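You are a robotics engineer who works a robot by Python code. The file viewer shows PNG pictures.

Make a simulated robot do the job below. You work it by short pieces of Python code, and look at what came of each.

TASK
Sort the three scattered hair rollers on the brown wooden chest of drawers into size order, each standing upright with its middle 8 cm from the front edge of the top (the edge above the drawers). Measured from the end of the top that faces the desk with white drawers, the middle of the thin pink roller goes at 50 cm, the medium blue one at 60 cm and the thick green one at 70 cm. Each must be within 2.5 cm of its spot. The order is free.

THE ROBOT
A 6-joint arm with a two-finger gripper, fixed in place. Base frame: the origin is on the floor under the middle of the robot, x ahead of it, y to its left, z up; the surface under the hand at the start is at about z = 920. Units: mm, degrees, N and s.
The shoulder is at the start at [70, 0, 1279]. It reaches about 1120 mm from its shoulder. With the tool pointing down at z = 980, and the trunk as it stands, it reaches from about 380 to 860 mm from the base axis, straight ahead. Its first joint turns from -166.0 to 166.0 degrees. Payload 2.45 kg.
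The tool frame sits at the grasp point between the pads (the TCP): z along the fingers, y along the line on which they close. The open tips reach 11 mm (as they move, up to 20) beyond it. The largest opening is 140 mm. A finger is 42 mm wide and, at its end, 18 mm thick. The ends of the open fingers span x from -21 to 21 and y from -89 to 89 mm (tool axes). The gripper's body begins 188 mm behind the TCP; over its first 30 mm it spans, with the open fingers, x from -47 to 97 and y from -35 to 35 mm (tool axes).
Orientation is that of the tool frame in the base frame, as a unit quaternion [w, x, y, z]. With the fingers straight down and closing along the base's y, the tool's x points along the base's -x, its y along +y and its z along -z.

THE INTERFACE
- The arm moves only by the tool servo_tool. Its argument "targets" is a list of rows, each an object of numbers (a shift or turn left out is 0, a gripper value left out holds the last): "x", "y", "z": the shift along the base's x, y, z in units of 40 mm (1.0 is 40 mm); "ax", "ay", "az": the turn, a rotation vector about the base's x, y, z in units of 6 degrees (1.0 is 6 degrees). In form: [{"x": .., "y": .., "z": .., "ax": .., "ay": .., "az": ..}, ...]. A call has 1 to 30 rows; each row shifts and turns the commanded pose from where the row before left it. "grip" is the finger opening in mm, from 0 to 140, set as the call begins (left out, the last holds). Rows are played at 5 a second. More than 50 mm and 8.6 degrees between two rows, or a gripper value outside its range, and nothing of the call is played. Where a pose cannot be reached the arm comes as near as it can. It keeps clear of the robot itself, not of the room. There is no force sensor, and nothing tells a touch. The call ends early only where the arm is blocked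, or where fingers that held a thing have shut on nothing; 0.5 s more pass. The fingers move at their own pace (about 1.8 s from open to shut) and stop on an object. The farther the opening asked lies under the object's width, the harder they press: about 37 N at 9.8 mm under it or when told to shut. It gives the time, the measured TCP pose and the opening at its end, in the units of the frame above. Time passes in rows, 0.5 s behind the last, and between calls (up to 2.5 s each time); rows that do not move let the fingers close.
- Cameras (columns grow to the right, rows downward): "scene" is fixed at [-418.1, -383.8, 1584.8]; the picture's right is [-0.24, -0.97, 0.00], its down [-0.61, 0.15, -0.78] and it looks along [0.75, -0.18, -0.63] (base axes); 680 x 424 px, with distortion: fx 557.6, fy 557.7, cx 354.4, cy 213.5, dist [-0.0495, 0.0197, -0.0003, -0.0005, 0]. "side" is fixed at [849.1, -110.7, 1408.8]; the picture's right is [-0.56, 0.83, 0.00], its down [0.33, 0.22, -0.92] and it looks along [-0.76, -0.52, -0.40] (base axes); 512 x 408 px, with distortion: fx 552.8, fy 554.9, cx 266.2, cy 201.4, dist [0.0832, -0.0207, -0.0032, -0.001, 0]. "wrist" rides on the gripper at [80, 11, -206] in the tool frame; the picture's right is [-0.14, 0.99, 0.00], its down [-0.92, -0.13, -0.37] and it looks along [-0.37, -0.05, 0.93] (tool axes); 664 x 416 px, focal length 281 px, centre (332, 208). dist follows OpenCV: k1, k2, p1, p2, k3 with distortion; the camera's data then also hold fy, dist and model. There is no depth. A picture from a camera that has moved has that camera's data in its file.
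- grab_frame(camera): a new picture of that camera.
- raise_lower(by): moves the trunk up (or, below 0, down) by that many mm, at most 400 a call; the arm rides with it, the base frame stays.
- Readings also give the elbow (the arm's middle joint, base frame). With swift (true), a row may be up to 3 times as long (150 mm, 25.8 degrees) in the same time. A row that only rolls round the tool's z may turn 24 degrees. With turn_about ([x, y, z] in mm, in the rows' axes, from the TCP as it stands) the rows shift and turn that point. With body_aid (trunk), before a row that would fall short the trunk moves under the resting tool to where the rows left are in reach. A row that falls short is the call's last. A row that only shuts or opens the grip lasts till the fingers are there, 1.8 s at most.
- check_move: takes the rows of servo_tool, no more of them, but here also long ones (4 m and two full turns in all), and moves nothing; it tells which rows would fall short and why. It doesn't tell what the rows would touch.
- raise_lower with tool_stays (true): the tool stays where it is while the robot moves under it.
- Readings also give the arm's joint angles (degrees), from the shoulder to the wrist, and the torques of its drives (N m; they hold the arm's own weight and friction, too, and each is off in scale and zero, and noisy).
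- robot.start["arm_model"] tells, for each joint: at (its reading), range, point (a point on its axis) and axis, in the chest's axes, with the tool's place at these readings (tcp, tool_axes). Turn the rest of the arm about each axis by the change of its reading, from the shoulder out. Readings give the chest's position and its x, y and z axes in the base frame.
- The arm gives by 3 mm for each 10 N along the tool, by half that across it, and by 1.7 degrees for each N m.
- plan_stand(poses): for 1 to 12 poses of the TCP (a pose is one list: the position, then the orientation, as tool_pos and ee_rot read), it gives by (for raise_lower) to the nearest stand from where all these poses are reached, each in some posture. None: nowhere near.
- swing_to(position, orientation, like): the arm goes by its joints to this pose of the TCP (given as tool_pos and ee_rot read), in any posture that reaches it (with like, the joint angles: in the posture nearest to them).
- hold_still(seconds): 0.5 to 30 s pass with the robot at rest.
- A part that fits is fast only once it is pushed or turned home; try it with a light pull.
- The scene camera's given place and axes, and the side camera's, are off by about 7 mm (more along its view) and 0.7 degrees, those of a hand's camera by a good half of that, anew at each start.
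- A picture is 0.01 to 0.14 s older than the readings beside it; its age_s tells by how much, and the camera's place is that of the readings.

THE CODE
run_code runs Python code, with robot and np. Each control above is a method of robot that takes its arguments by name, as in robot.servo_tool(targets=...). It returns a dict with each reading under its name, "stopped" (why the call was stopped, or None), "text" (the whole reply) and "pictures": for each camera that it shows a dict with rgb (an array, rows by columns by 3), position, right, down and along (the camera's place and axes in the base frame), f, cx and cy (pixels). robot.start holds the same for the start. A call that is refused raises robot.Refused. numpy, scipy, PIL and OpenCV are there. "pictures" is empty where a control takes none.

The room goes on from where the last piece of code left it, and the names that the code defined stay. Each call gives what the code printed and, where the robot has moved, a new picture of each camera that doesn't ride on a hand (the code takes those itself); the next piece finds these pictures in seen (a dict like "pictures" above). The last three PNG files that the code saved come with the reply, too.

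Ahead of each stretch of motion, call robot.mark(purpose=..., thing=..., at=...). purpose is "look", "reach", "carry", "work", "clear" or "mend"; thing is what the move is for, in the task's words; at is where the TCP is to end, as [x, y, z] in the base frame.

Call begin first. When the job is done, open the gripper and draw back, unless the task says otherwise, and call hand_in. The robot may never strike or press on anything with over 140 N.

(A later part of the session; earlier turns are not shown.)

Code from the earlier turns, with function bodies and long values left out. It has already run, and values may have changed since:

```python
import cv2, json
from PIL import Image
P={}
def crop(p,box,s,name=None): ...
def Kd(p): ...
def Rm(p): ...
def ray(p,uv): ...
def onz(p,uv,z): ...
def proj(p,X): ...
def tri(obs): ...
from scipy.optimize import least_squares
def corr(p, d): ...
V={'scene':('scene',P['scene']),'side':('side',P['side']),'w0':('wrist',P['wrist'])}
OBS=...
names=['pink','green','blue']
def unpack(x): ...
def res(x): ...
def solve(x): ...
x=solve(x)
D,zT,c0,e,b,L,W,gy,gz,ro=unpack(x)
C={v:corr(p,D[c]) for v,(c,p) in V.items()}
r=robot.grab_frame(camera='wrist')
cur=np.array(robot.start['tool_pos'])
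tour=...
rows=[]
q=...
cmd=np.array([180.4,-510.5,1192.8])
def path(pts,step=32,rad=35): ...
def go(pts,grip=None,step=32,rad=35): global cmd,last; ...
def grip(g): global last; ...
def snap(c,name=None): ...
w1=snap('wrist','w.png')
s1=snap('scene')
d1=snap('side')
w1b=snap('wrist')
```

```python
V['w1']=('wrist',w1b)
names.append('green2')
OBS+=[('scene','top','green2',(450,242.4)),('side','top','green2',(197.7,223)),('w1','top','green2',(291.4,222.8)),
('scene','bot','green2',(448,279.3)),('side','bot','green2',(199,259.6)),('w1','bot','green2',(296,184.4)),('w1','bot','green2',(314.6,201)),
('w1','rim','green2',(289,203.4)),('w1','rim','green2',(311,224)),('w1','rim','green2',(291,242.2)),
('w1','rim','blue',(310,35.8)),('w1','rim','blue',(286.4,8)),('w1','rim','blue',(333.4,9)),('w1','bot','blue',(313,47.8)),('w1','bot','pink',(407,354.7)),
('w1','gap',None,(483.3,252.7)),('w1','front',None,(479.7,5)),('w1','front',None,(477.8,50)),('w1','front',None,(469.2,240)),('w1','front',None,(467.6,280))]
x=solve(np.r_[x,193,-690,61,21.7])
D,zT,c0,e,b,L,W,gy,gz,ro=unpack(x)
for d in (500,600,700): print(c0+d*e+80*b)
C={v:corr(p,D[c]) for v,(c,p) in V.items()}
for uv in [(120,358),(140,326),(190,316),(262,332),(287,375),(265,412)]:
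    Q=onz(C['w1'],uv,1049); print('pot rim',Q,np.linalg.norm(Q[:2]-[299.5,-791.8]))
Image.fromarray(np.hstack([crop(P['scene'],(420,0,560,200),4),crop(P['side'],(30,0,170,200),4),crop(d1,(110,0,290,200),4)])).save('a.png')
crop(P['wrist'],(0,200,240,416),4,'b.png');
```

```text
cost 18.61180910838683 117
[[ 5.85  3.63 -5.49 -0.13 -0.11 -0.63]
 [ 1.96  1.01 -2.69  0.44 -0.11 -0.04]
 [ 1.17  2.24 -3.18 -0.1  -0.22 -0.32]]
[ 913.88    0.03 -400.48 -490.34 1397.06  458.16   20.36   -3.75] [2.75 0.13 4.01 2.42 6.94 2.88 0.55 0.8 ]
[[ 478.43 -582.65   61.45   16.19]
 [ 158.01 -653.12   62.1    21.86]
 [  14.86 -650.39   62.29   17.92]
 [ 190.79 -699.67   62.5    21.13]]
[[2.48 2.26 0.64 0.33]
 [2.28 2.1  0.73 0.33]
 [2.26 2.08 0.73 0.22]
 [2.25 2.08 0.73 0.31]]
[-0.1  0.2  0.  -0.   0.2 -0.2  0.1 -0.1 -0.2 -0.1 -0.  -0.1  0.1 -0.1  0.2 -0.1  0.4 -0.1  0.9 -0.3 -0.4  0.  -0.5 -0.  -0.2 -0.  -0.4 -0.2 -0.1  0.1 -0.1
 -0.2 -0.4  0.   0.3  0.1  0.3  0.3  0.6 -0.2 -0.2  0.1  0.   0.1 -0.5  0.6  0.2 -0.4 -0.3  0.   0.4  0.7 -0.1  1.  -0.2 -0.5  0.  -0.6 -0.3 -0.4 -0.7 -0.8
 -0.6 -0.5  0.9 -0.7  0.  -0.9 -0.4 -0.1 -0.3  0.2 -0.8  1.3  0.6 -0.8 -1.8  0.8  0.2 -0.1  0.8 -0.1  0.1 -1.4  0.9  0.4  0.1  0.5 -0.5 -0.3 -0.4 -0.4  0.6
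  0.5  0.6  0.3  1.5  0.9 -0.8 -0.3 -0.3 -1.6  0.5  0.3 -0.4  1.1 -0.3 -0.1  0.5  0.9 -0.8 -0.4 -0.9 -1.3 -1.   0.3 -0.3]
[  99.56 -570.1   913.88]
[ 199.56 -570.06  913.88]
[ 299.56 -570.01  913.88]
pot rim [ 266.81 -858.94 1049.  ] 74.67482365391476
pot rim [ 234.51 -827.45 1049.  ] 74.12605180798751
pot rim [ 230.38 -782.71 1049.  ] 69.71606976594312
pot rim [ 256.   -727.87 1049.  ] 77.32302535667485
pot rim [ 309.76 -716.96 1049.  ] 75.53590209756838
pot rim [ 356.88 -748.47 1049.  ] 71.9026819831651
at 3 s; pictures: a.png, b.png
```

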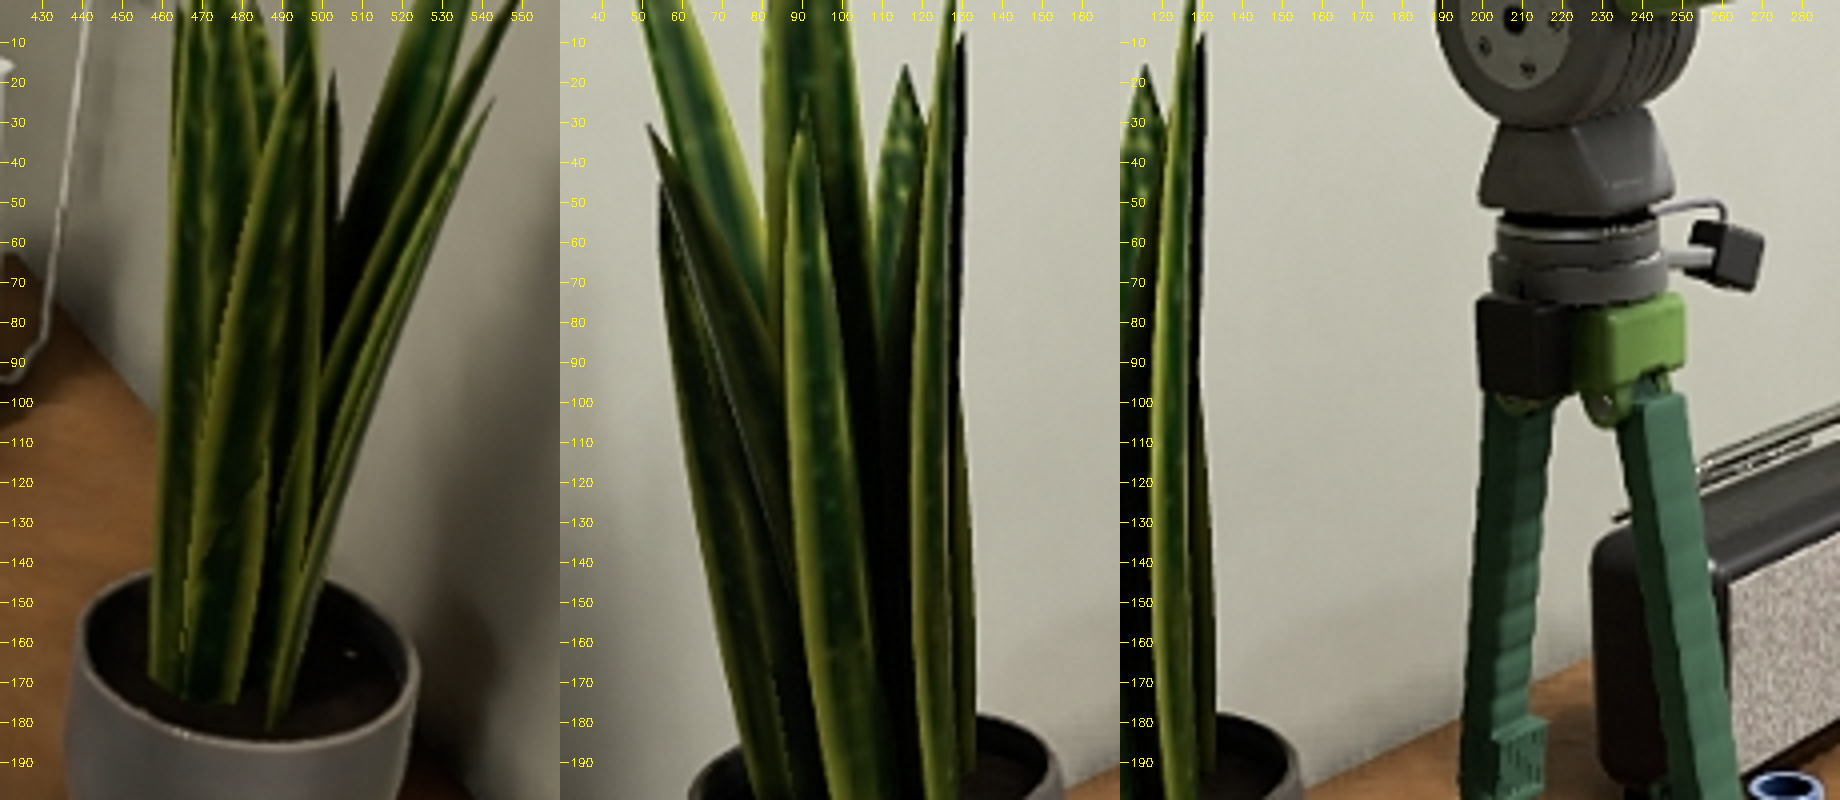

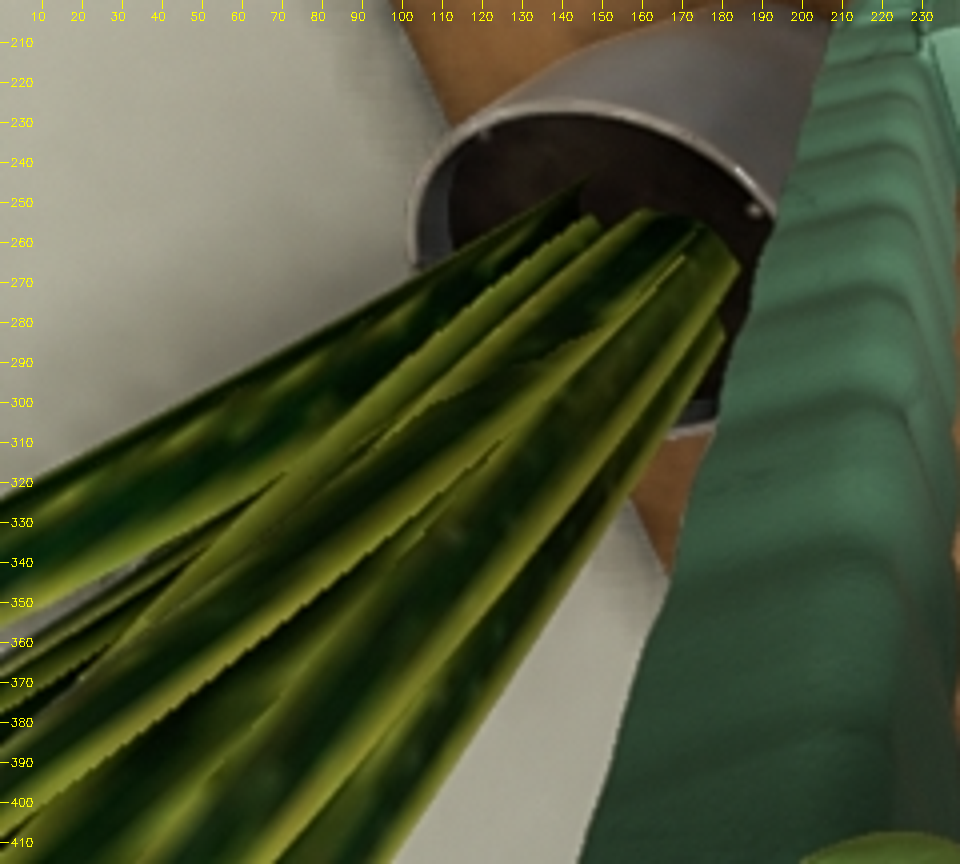

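```python
yaw=0.0
def go(pts,grip=None,step=32,rad=35,to_yaw=None,span=(0,1)):
    global cmd,last,yaw
    Q=path(pts,step,rad); d=np.diff(np.vstack([cmd,Q]),axis=0)/40
    n=len(Q); dy=0 if to_yaw is None else to_yaw-yaw
    t=np.clip((np.arange(n+1)/n-span[0])/(span[1]-span[0]),0,1); az=np.diff(3*t*t-2*t**3)*dy/6
    kw={} if grip is None else {'grip':grip}
    last=robot.servo_tool(targets=[dict(x=float(v[0]),y=float(v[1]),z=float(v[2]),az=float(a)) for v,a in zip(d,az)],**kw)
    cmd=Q[-1].copy(); yaw+=dy
    print('cmd',cmd,yaw,'stopped',last['stopped']); print(last['text'])
    return last
def overlay(p,cam,items,name,s=2,box=None):
    q=corr(p,D[cam]); H,Wd=p['rgb'].shape[:2]; box=box or (0,0,Wd,H)
    a=np.array(Image.fromarray(p['rgb']).crop(box).resize(((box[2]-box[0])*s,(box[3]-box[1])*s),Image.LANCZOS))
    th=np.linspace(0,2*np.pi,25)
    for X,Y,Z,R in items:
        for u in proj(q,np.c_[X+R*np.cos(th),Y+R*np.sin(th),np.full(25,Z)]):
            if np.abs(u).max()<5000: cv2.circle(a,(int((u[0]-box[0]+.5)*s),int((u[1]-box[1]+.5)*s)),1,(255,255,0),-1)
    if name: Image.fromarray(a).save(name)
    return a
def rim(n): return (ro[n][0],ro[n][1],zT+ro[n][2],ro[n][3])
robot.mark(purpose='reach',thing='thick green hair roller',at=[191,-699,952])
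go([(191,-699,1010)],grip=75,step=12,to_yaw=-30)
w2=snap('wrist'); overlay(w2,'wrist',[rim('green2'),rim('blue'),rim('pink')],'w.png');
```

```text
cmd [ 191. -699. 1010.] -30.0 stopped None
time: 4.8
tool_pos: [190.9, -699.8, 1011.3]
ee_rot: [-0.001, 0.261, 0.965, 0.0]
finger_gap: 74.9
joint angles: [80.1, 53.9, 0.0, 66.8, -0.2, 59.4, -49.8]
joint torques: [0.16, -32.1, 0.84, -7.06, 0.19, -0.06, 0.03]
elbow: [131.2, -353.2, 1493.2]
joints allow a turn about the tool's z of: [220.0, -120.0]
trunk travel left (down, up): [-89.0, 141.0]
chest position: [39.9, 0.1, 1278.7]
chest axes: [[1.0, 0.0, -0.0001], [0.0, 1.0, -0.0001], [0.0001, 0.0001, 1.0]]
at 5 s; pictures: scene, side, w.png
```

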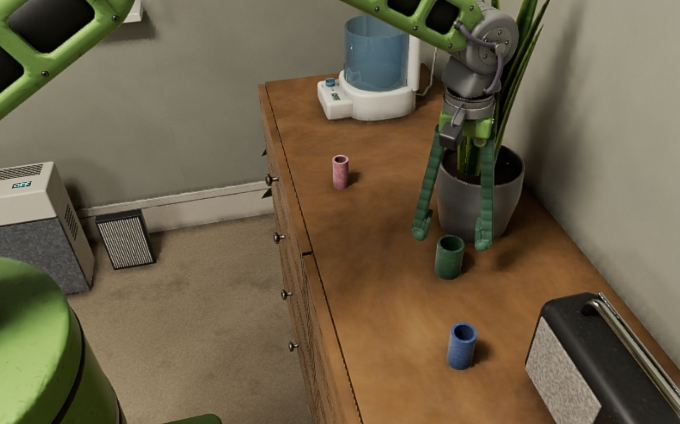

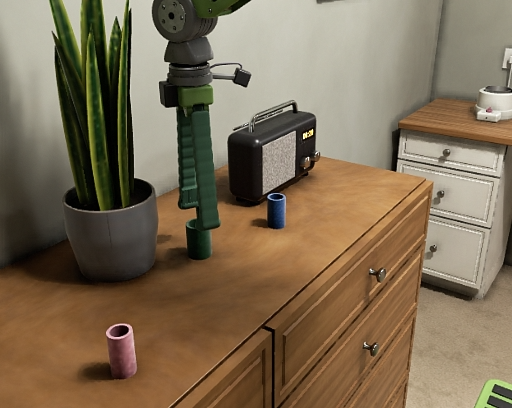

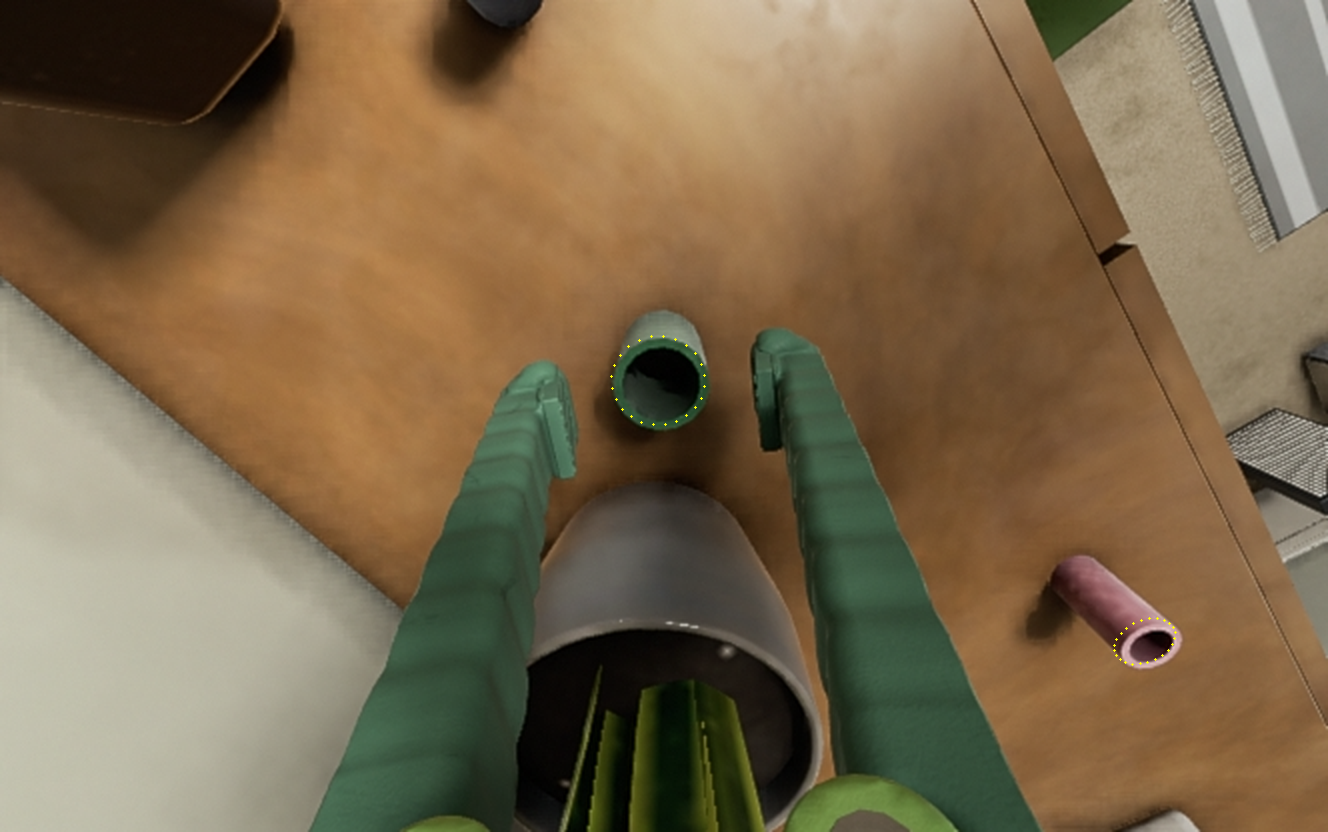

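```python
go([(191.8,-699.5,952)],step=20)
grip(35)
w3=snap('wrist'); overlay(w3,'wrist',[rim('green2'),rim('blue'),rim('pink')],'w.png');
```

```text
cmd [ 191.8 -699.5  952. ] -30.0 stopped None
time: 6.2
tool_pos: [192.1, -697.2, 951.6]
ee_rot: [0.0, 0.26, 0.966, 0.0]
finger_gap: 74.9
joint angles: [80.1, 58.1, 0.0, 67.7, -0.2, 54.2, -49.9]
joint torques: [0.49, -32.5, 0.7, -6.54, 0.21, -0.08, 0.05]
elbow: [131.6, -370.7, 1464.6]
joints allow a turn about the tool's z of: [220.0, -120.0]
trunk travel left (down, up): [-89.0, 141.0]
chest position: [39.8, 0.0, 1278.7]
chest axes: [[1.0, 0.0, 0.0], [0.0, 1.0, 0.0], [0.0, 0.0, 1.0]]
time: 7.5
tool_pos: [192.1, -697.2, 951.5]
ee_rot: [0.0, 0.26, 0.966, 0.0]
finger_gap: 37.9
joint angles: [80.1, 58.1, 0.0, 67.7, -0.2, 54.2, -49.9]
joint torques: [0.11, -32.56, 0.74, -6.87, 0.21, -0.03, 0.08]
elbow: [131.6, -370.7, 1464.6]
joints allow a turn about the tool's z of: [220.0, -120.0]
trunk travel left (down, up): [-89.0, 141.0]
chest position: [39.8, 0.0, 1278.7]
chest axes: [[1.0, 0.0, 0.0], [0.0, 1.0, 0.0], [0.0, 0.0, 1.0]]
at 7 s; pictures: scene, side, w.png
```

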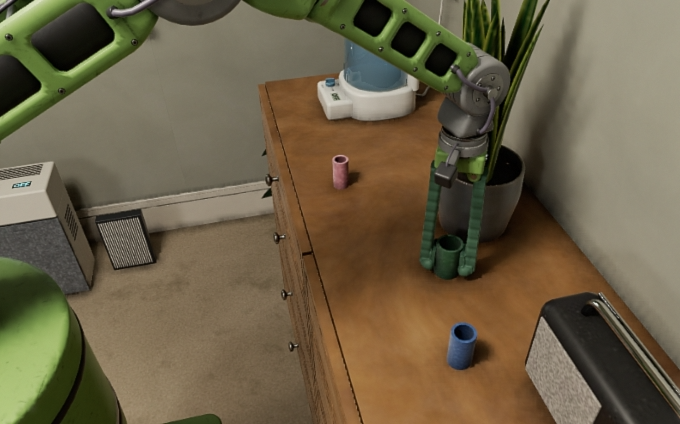

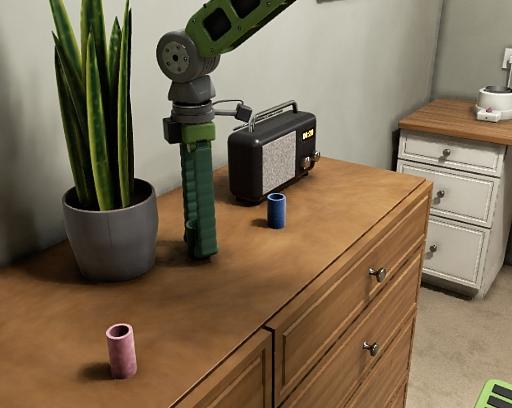

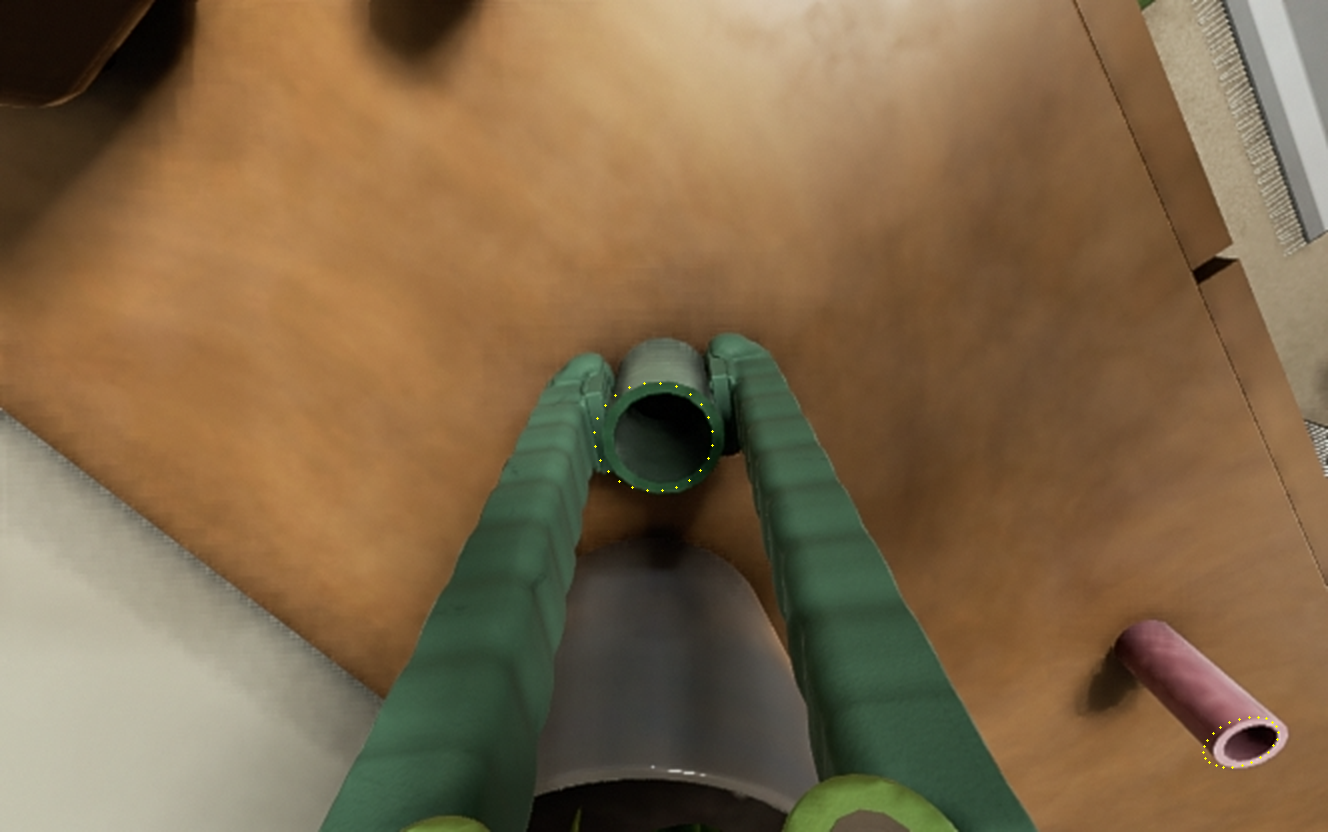

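```python
Image.fromarray(np.hstack([crop(w2,(303,150,357,220),7),crop(w2,(520,270,595,340),7),crop(w2,(535,95,585,165),7),crop(w2,(475,0,525,70),7)])).save('a.png')
Image.fromarray(np.hstack([crop(w3,(550,305,650,390),7),crop(w3,(580,95,635,180),7),crop(w2,(225,0,280,85),7)])).save('b.png')
```

```text
at 7 s; pictures: a.png, b.png
```

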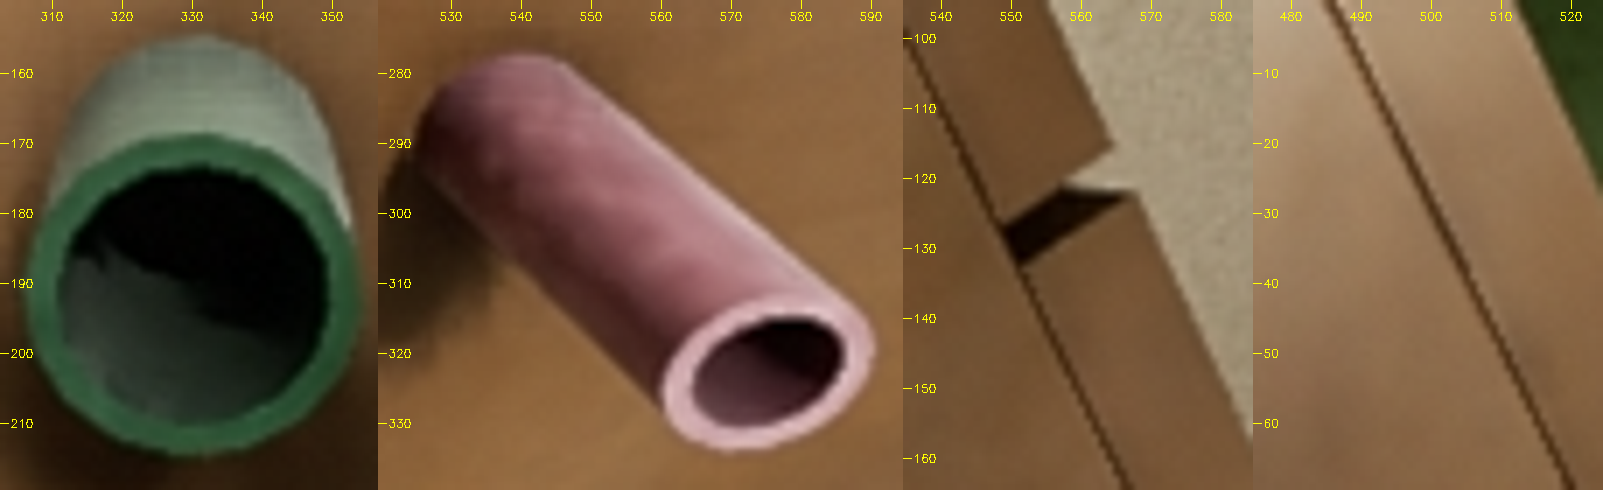

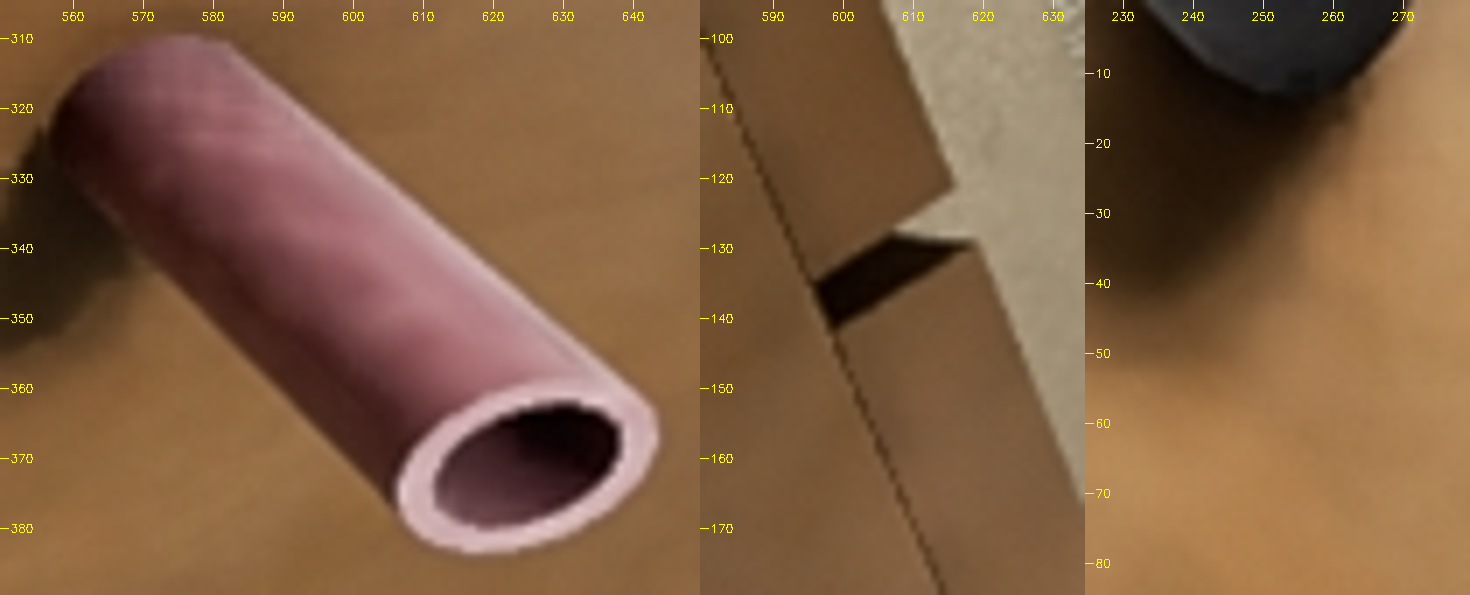

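```python
V['w2']=('wrist',w2);V['w3']=('wrist',w3)
OBS+=[('w2','top','green2',(330.1,192.3)),('w2','rim','green2',(306.3,192)),('w2','rim','green2',(354,191)),('w2','bot','green2',(331.5,154.7)),
('w2','top','pink',(575.2,322.7)),('w2','rim','pink',(560.2,326)),('w2','rim','pink',(590.6,319)),('w2','bot','pink',(541,277.2)),('w2','bot','pink',(525.3,289)),('w2','bot','blue',(254,13.4)),
('w2','gap',None,(566.3,118.7)),('w2','front',None,(486.5,3)),('w2','front',None,(517.3,65)),('w2','front',None,(564.2,160)),
('w3','top','pink',(624.8,371.3)),('w3','rim','pink',(606.2,375)),('w3','rim','pink',(643.7,367)),('w3','bot','pink',(575,309.4)),('w3','bot','pink',(556.6,324)),
('w3','gap',None,(617.6,125)),('w3','front',None,(584.4,110)),('w3','front',None,(609.9,170))]
res0=res; V0=dict(V)
wv=[v for v in V if V[v][0]=='wrist']
def resx(y):
    n=len(y)-6*len(wv); E=y[n:].reshape(-1,6)
    for v,ee in zip(wv,E):
        q=corr(V0[v][1],ee); q['cx']+=.5;q['cy']+=.5; V[v]=('wrist',q)
    return np.r_[res0(y[:n]),(E/np.array([.8,.8,.8,.1,.1,.1])).ravel()]
s=least_squares(resx,np.r_[x,np.zeros(6*len(wv))]); sd=np.sqrt(np.diag(np.linalg.inv(s.jac.T@s.jac)))
x=s.x[:len(x)]; print(s.cost); print(x[:18].reshape(3,6)); print(x[18:26],sd[18:26]); print(x[26:].reshape(-1,4)); print(s.x[len(x):].reshape(-1,6))
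D,zT,c0,e,b,L,W,gy,gz,ro=unpack(x)
for d in (500,600,700): print(c0+d*e+80*b)
print('held',onz(corr(w3,D['wrist']),(331.5,219),zT+62))
```

```text
22.857454159934584
[[ 6.4   2.82 -1.91 -0.17 -0.08 -0.54]
 [ 1.83  1.05  0.11  0.42 -0.04 -0.01]
 [ 1.35  3.17 -1.9  -0.06 -0.11 -0.22]]
[ 915.22    0.1  -397.22 -491.94 1392.45  456.48   20.34   -3.75] [2.83 0.15 3.8  2.05 8.05 3.12 0.45 0.66]
[[ 478.68 -582.32   61.36   16.  ]
 [ 159.58 -653.18   61.82   21.76]
 [  16.97 -650.66   61.94   17.85]
 [ 192.37 -699.76   62.32   21.28]]
[[ 0.23 -0.1   0.28  0.   -0.03  0.01]
 [ 0.21  0.65 -0.88  0.01 -0.06 -0.  ]
 [ 0.08 -0.82  0.52 -0.05  0.03  0.04]
 [-0.37  0.62  0.01  0.02  0.04 -0.09]]
[ 102.93 -571.04  915.22]
[ 202.93 -570.85  915.22]
[ 302.93 -570.67  915.22]
held [ 193.51 -697.43  977.22]
at 7 s; pictures: none, as the robot has not moved
```

```python
robot.mark(purpose='carry',thing='thick green hair roller',at=[302,-570,952])
go([(191.8,-698,990),(302,-570,990),(302,-570,951.7)],step=28,rad=25,to_yaw=0,span=(0.25,0.8))
w4=snap('wrist'); overlay(w4,'wrist',[(303,-570.7,zT+62,21),rim('pink')],'w.png');
```

```text
cmd [ 302.  -570.   951.7] 0.0 stopped None
time: 10.4
tool_pos: [302.1, -570.7, 952.1]
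ee_rot: [0.001, 0.001, 1.0, 0.002]
finger_gap: 37.9
joint angles: [68.0, 47.2, 0.0, 91.2, 0.2, 41.7, -68.0]
joint torques: [0.46, -27.12, 0.74, -4.68, 0.03, -0.11, 0.11]
elbow: [197.7, -307.9, 1528.7]
joints allow a turn about the tool's z of: [240.0, -100.0]
trunk travel left (down, up): [-89.0, 141.0]
chest position: [39.7, 0.2, 1278.8]
chest axes: [[1.0, 0.0, 0.0001], [0.0, 1.0, -0.0002], [-0.0001, 0.0002, 1.0]]
at 10 s; pictures: scene, side, w.png
```

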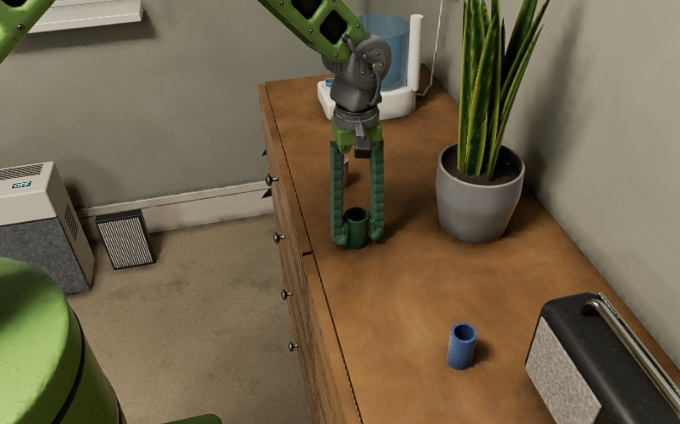

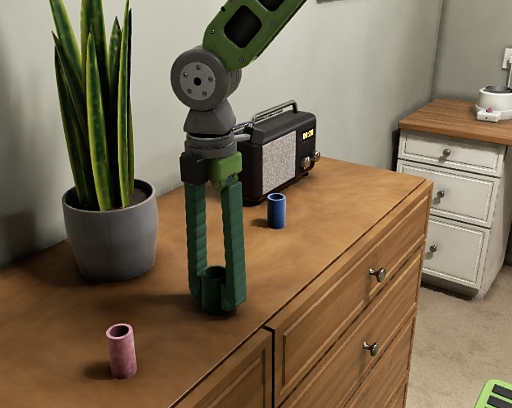

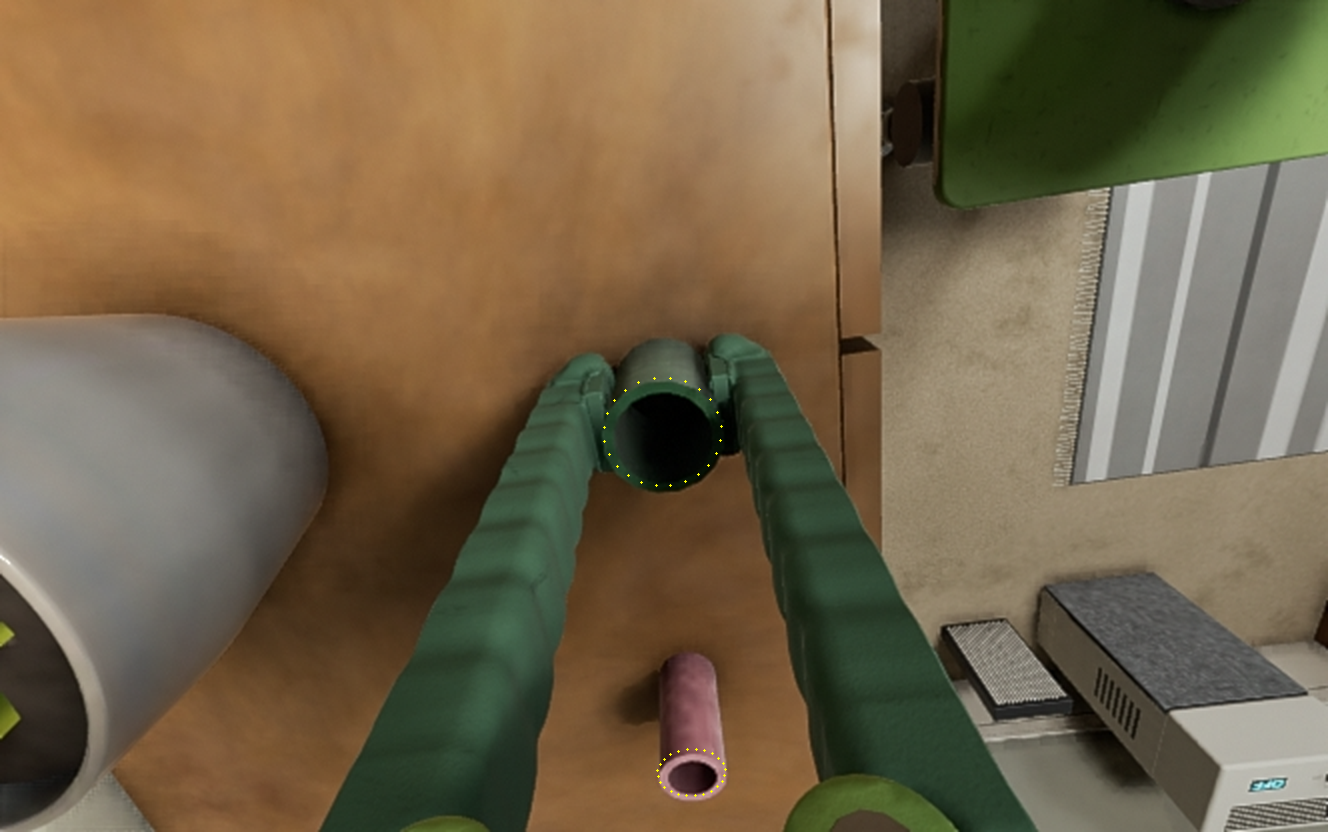

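```python
robot.mark(purpose='clear',thing='thick green hair roller',at=[302,-570,952])
grip(70)
robot.mark(purpose='reach',thing='thin pink hair roller',at=[479,-582,952])
go([(302,-570,1025),(440,-580,1025),(479,-582.5,1010)],step=36,rad=35)
w5=snap('wrist'); overlay(w5,'wrist',[(303,-570.7,zT+62,21),rim('pink')],'w.png');
```

```text
time: 11.6
tool_pos: [302.0, -570.1, 949.5]
ee_rot: [0.001, 0.001, 1.0, 0.001]
finger_gap: 70.4
joint angles: [68.0, 47.2, 0.0, 91.3, 0.2, 41.6, -68.0]
joint torques: [0.24, -28.89, 0.66, -5.6, 0.21, 0.01, 0.05]
elbow: [197.7, -307.9, 1528.7]
joints allow a turn about the tool's z of: [240.0, -100.0]
trunk travel left (down, up): [-89.0, 141.0]
chest position: [39.8, 0.0, 1278.7]
chest axes: [[1.0, 0.0, 0.0], [0.0, 1.0, 0.0], [0.0, 0.0, 1.0]]
cmd [ 479.  -582.5 1010. ] 0.0 stopped None
time: 14.1
tool_pos: [481.0, -584.1, 1011.8]
ee_rot: [0.0, 0.001, 1.0, 0.002]
finger_gap: 70.4
joint angles: [55.0, 54.6, 0.0, 65.3, 0.1, 60.2, -54.9]
joint torques: [0.06, -32.81, 0.73, -7.31, 0.3, -0.07, 0.01]
elbow: [278.6, -297.1, 1485.1]
joints allow a turn about the tool's z of: [220.0, -110.0]
trunk travel left (down, up): [-89.0, 141.0]
chest position: [39.6, 0.2, 1278.7]
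chest axes: [[1.0, 0.0, 0.0002], [0.0, 1.0, -0.0001], [-0.0002, 0.0001, 1.0]]
at 14 s; pictures: scene, side, w.png
```

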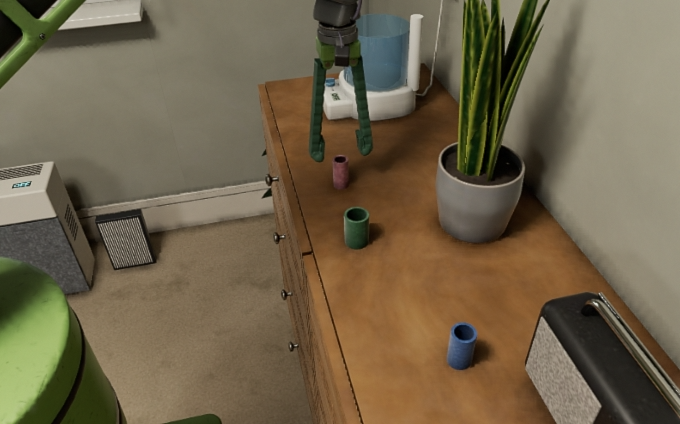

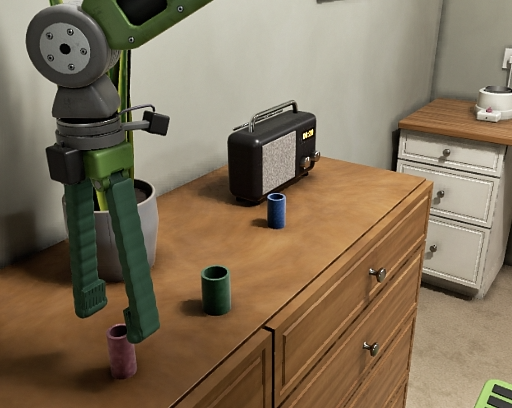

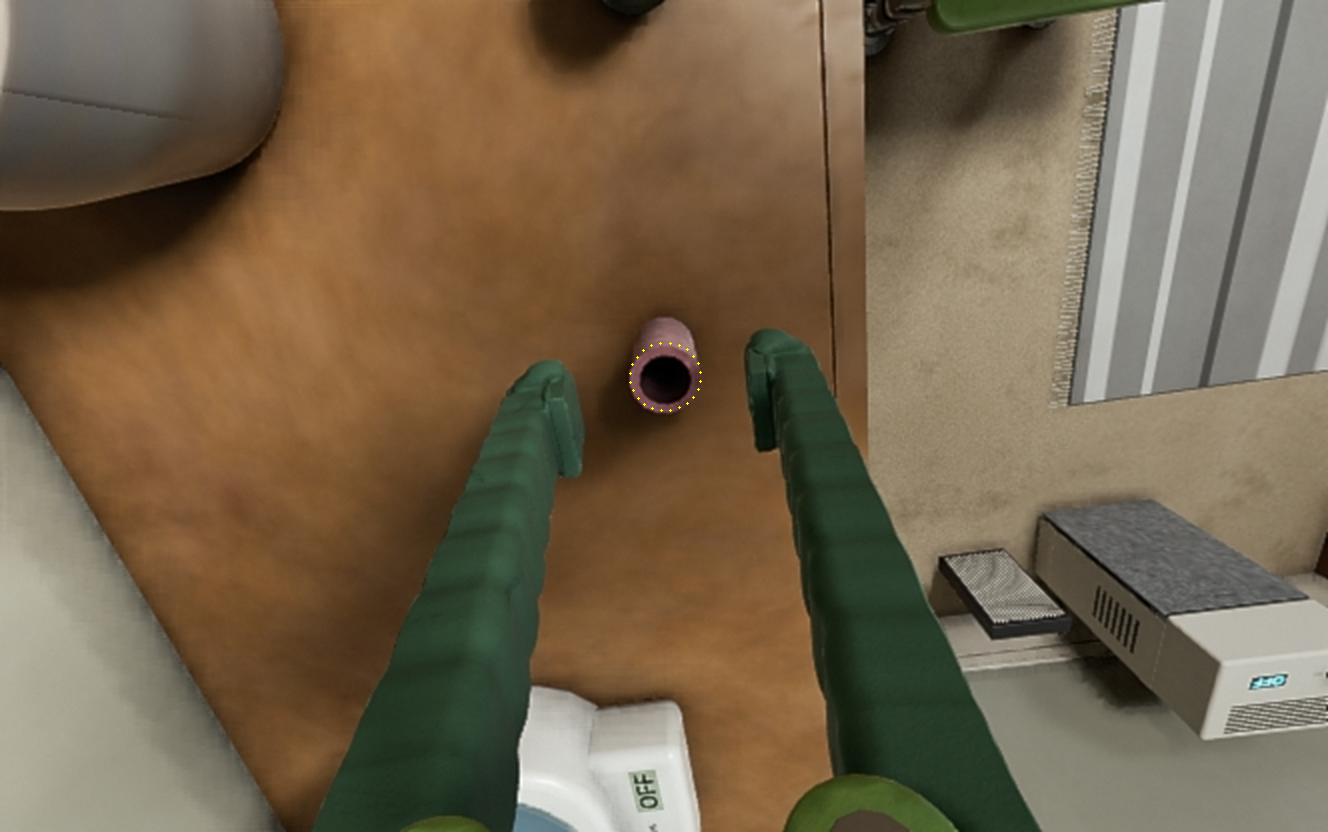

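```python
go([(479,-583,952)],step=20)
grip(24)
w6=snap('wrist'); overlay(w6,'wrist',[rim('pink')],'w.png');
```

```text
cmd [ 479. -583.  952.] 0.0 stopped None
time: 15.4
tool_pos: [478.7, -582.2, 952.1]
ee_rot: [0.001, 0.001, 1.0, 0.002]
finger_gap: 70.4
joint angles: [55.0, 58.6, 0.0, 66.6, 0.2, 54.9, -55.0]
joint torques: [0.47, -33.35, 0.59, -6.73, 0.22, -0.06, 0.04]
elbow: [286.8, -308.8, 1462.6]
joints allow a turn about the tool's z of: [220.0, -110.0]
trunk travel left (down, up): [-89.0, 141.0]
chest position: [39.9, 0.0, 1278.7]
chest axes: [[1.0, 0.0, -0.0001], [0.0, 1.0, 0.0], [0.0001, 0.0, 1.0]]
time: 17.2
tool_pos: [478.6, -582.2, 952.3]
ee_rot: [0.001, 0.001, 1.0, 0.002]
finger_gap: 32.0
joint angles: [55.0, 58.6, 0.0, 66.7, 0.2, 54.8, -55.0]
joint torques: [0.28, -32.88, 0.58, -6.83, 0.19, -0.02, 0.07]
elbow: [287.6, -304.4, 1463.9]
joints allow a turn about the tool's z of: [220.0, -110.0]
trunk travel left (down, up): [-89.0, 141.0]
chest position: [39.8, 0.0, 1278.7]
chest axes: [[1.0, 0.0, 0.0], [0.0, 1.0, 0.0], [0.0, 0.0, 1.0]]
at 17 s; pictures: scene, side, w.png
```

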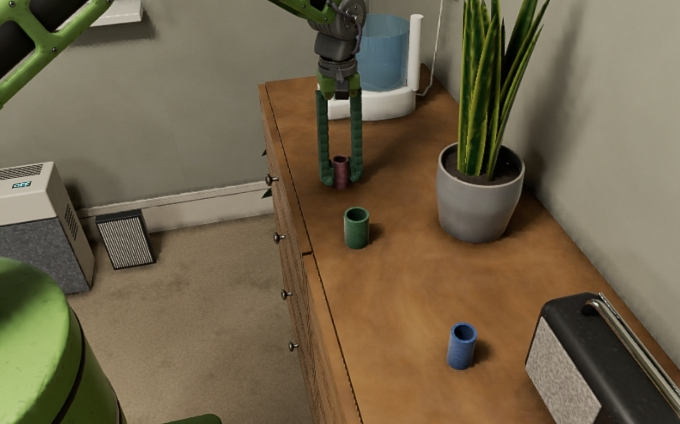

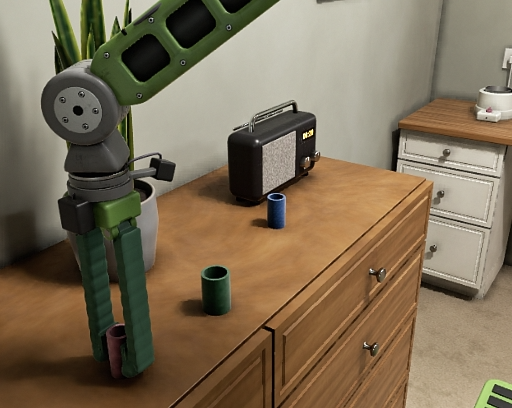

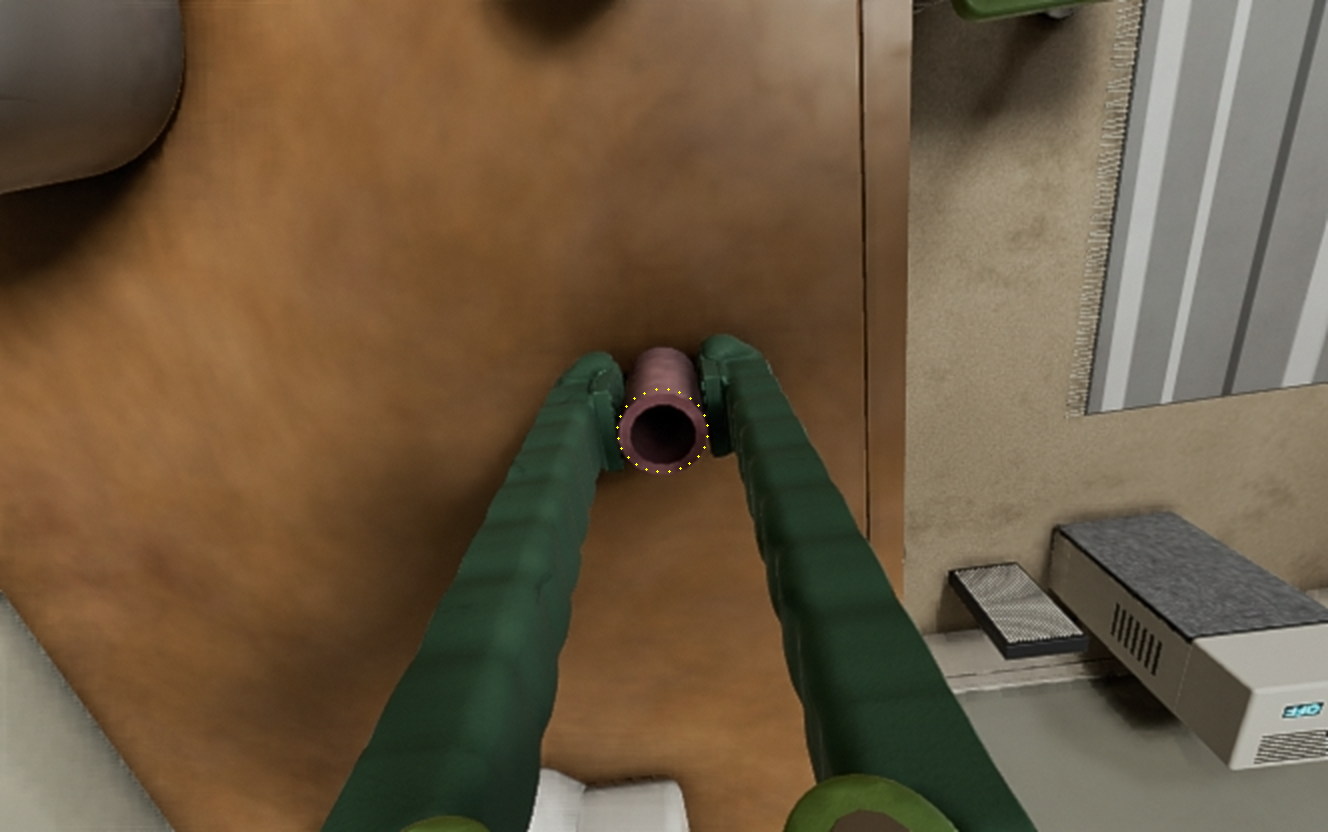

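```python
w6b=snap('wrist'); s6=snap('scene')
Image.fromarray(np.hstack([crop(w6,(285,160,380,250),6),crop(w6b,(285,160,380,250),6),crop(s6,(305,115,380,205),6)])).save('a.png')
```

```text
at 17 s; pictures: a.png
```

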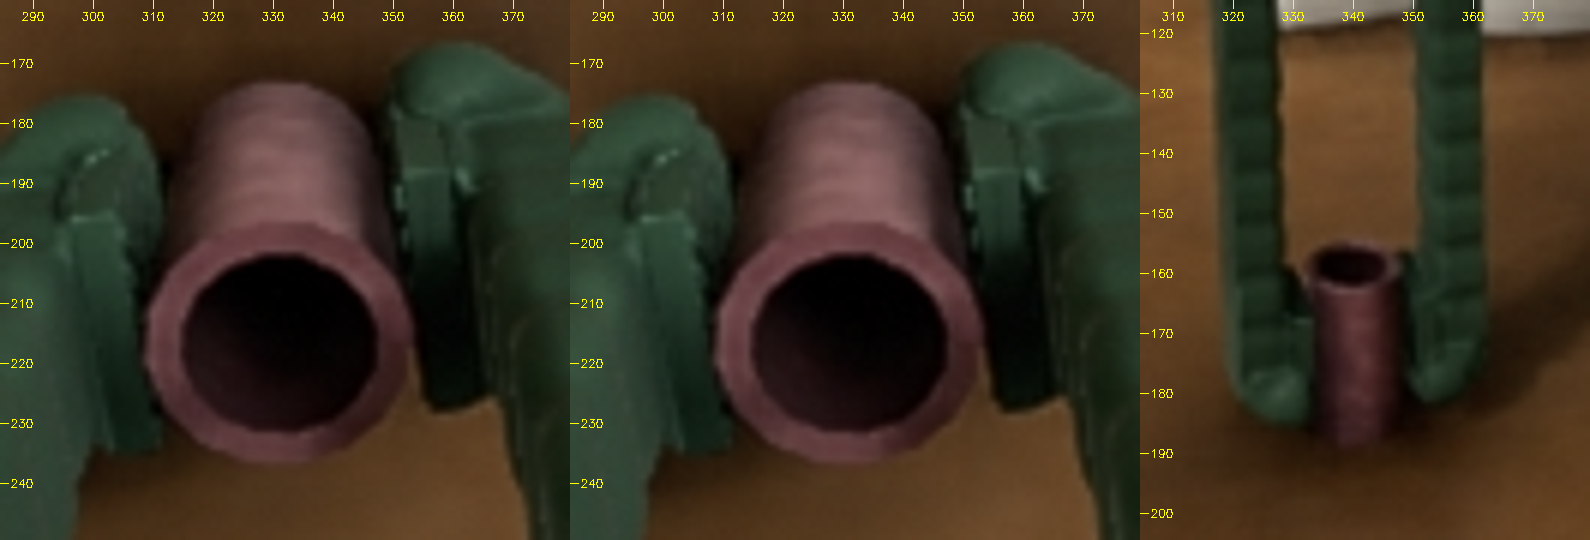

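```python
robot.mark(purpose='carry',thing='thin pink hair roller',at=[102,-570,952])
go([(479,-583,1050),(102,-570,1050),(102,-570,952.6)],step=40,rad=55)
w7=snap('wrist'); overlay(w7,'wrist',[(103,-571,zT+62,16),rim('blue'),(303,-570.7,zT+62,21)],'w.png'); print(w6['position'],w7['position'])
```

```text
cmd [ 102.  -570.   952.6] 0.0 stopped None
time: 21.7
tool_pos: [104.5, -572.2, 952.2]
ee_rot: [0.001, 0.0, 1.0, 0.002]
finger_gap: 32.0
joint angles: [86.7, 42.8, 0.0, 100.6, 0.1, 36.8, -86.6]
joint torques: [0.24, -26.15, 0.78, -4.79, 0.23, -0.06, 0.06]
elbow: [86.8, -311.3, 1559.9]
joints allow a turn about the tool's z of: [260.0, -80.0]
trunk travel left (down, up): [-89.0, 141.0]
chest position: [39.8, 0.0, 1278.7]
chest axes: [[1.0, 0.0, 0.0], [0.0, 1.0, 0.0], [0.0, 0.0, 1.0]]
[ 398.1 -572.9 1157.7] [  22.5 -561.4 1157.2]
at 22 s; pictures: scene, side, w.png
```

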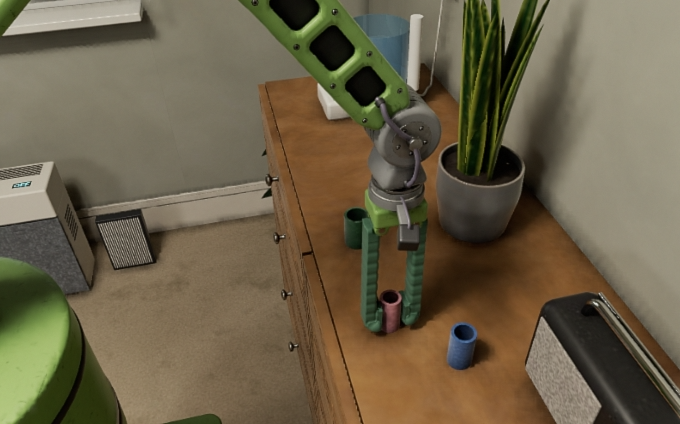

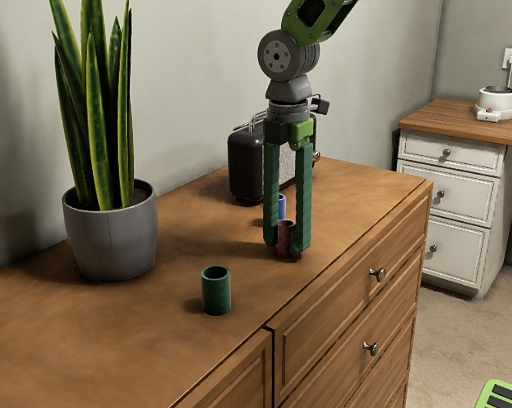

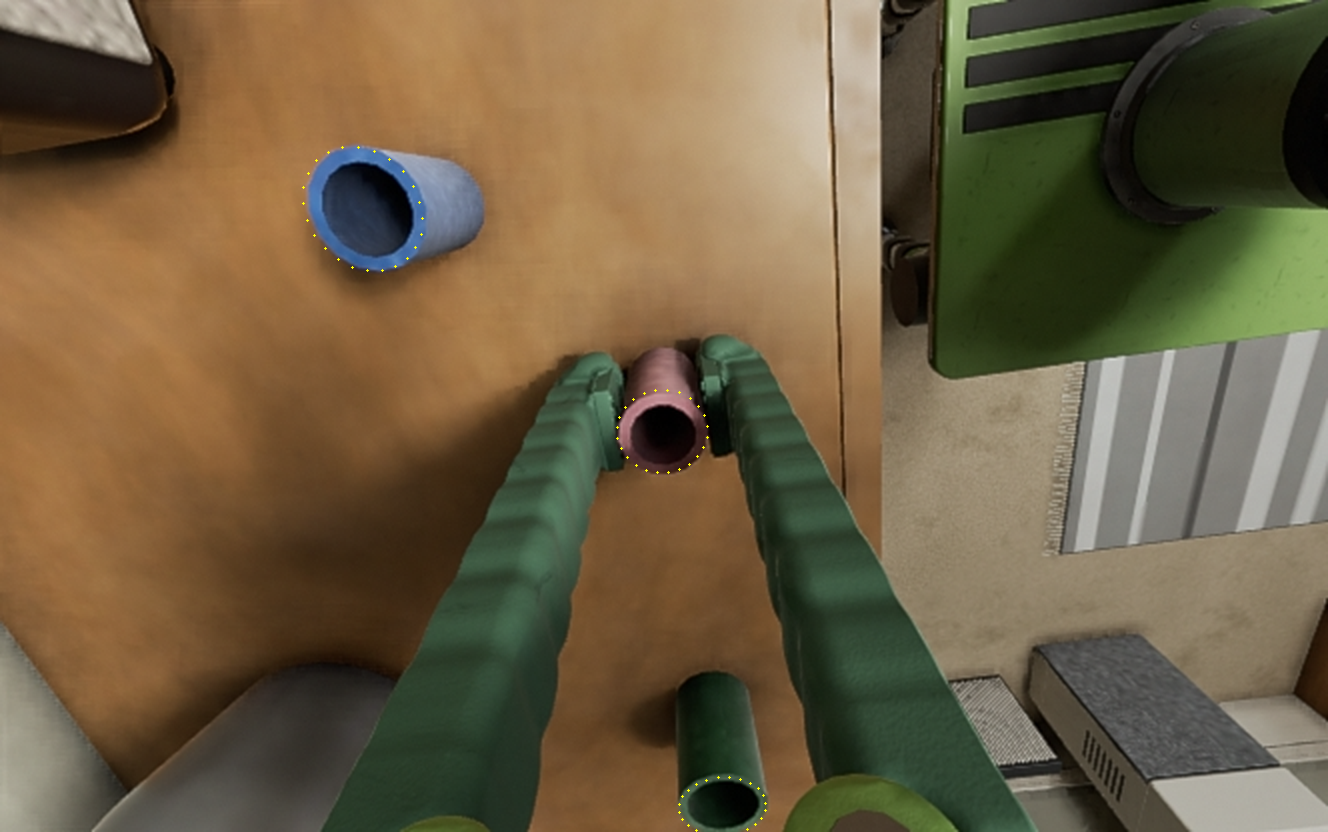

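```python
robot.mark(purpose='clear',thing='thin pink hair roller',at=[102,-570,952])
grip(64)
robot.mark(purpose='reach',thing='medium blue hair roller',at=[16,-650,952])
go([(102,-570,1030),(40,-628,1030),(16,-649.5,1010)],step=32,rad=28)
w8=snap('wrist'); overlay(w8,'wrist',[(103,-571,zT+62,16),rim('blue'),(303,-570.7,zT+62,21)],'w.png');
```

```text
time: 22.9
tool_pos: [104.4, -572.0, 952.2]
ee_rot: [0.001, 0.0, 1.0, 0.002]
finger_gap: 63.5
joint angles: [86.7, 42.8, 0.0, 100.6, 0.1, 36.8, -86.6]
joint torques: [0.36, -26.57, 0.78, -4.96, 0.19, -0.04, 0.08]
elbow: [87.4, -312.5, 1557.1]
joints allow a turn about the tool's z of: [260.0, -80.0]
trunk travel left (down, up): [-89.0, 141.0]
chest position: [39.8, 0.0, 1278.7]
chest axes: [[1.0, 0.0, 0.0], [0.0, 1.0, 0.0], [0.0, 0.0, 1.0]]
cmd [  16.  -649.5 1010. ] 0.0 stopped None
time: 25.1
tool_pos: [15.7, -651.2, 1011.4]
ee_rot: [0.001, 0.0, 1.0, 0.002]
finger_gap: 63.5
joint angles: [94.8, 46.3, 0.0, 82.0, 0.1, 52.0, -94.8]
joint torques: [-0.05, -29.71, 0.74, -6.19, 0.11, -0.07, 0.06]
elbow: [43.1, -324.8, 1537.6]
joints allow a turn about the tool's z of: [260.0, -70.0]
trunk travel left (down, up): [-89.0, 141.0]
chest position: [39.7, 0.0, 1278.7]
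chest axes: [[1.0, 0.0, 0.0001], [0.0, 1.0, 0.0], [-0.0001, 0.0, 1.0]]
at 25 s; pictures: scene, side, w.png
```

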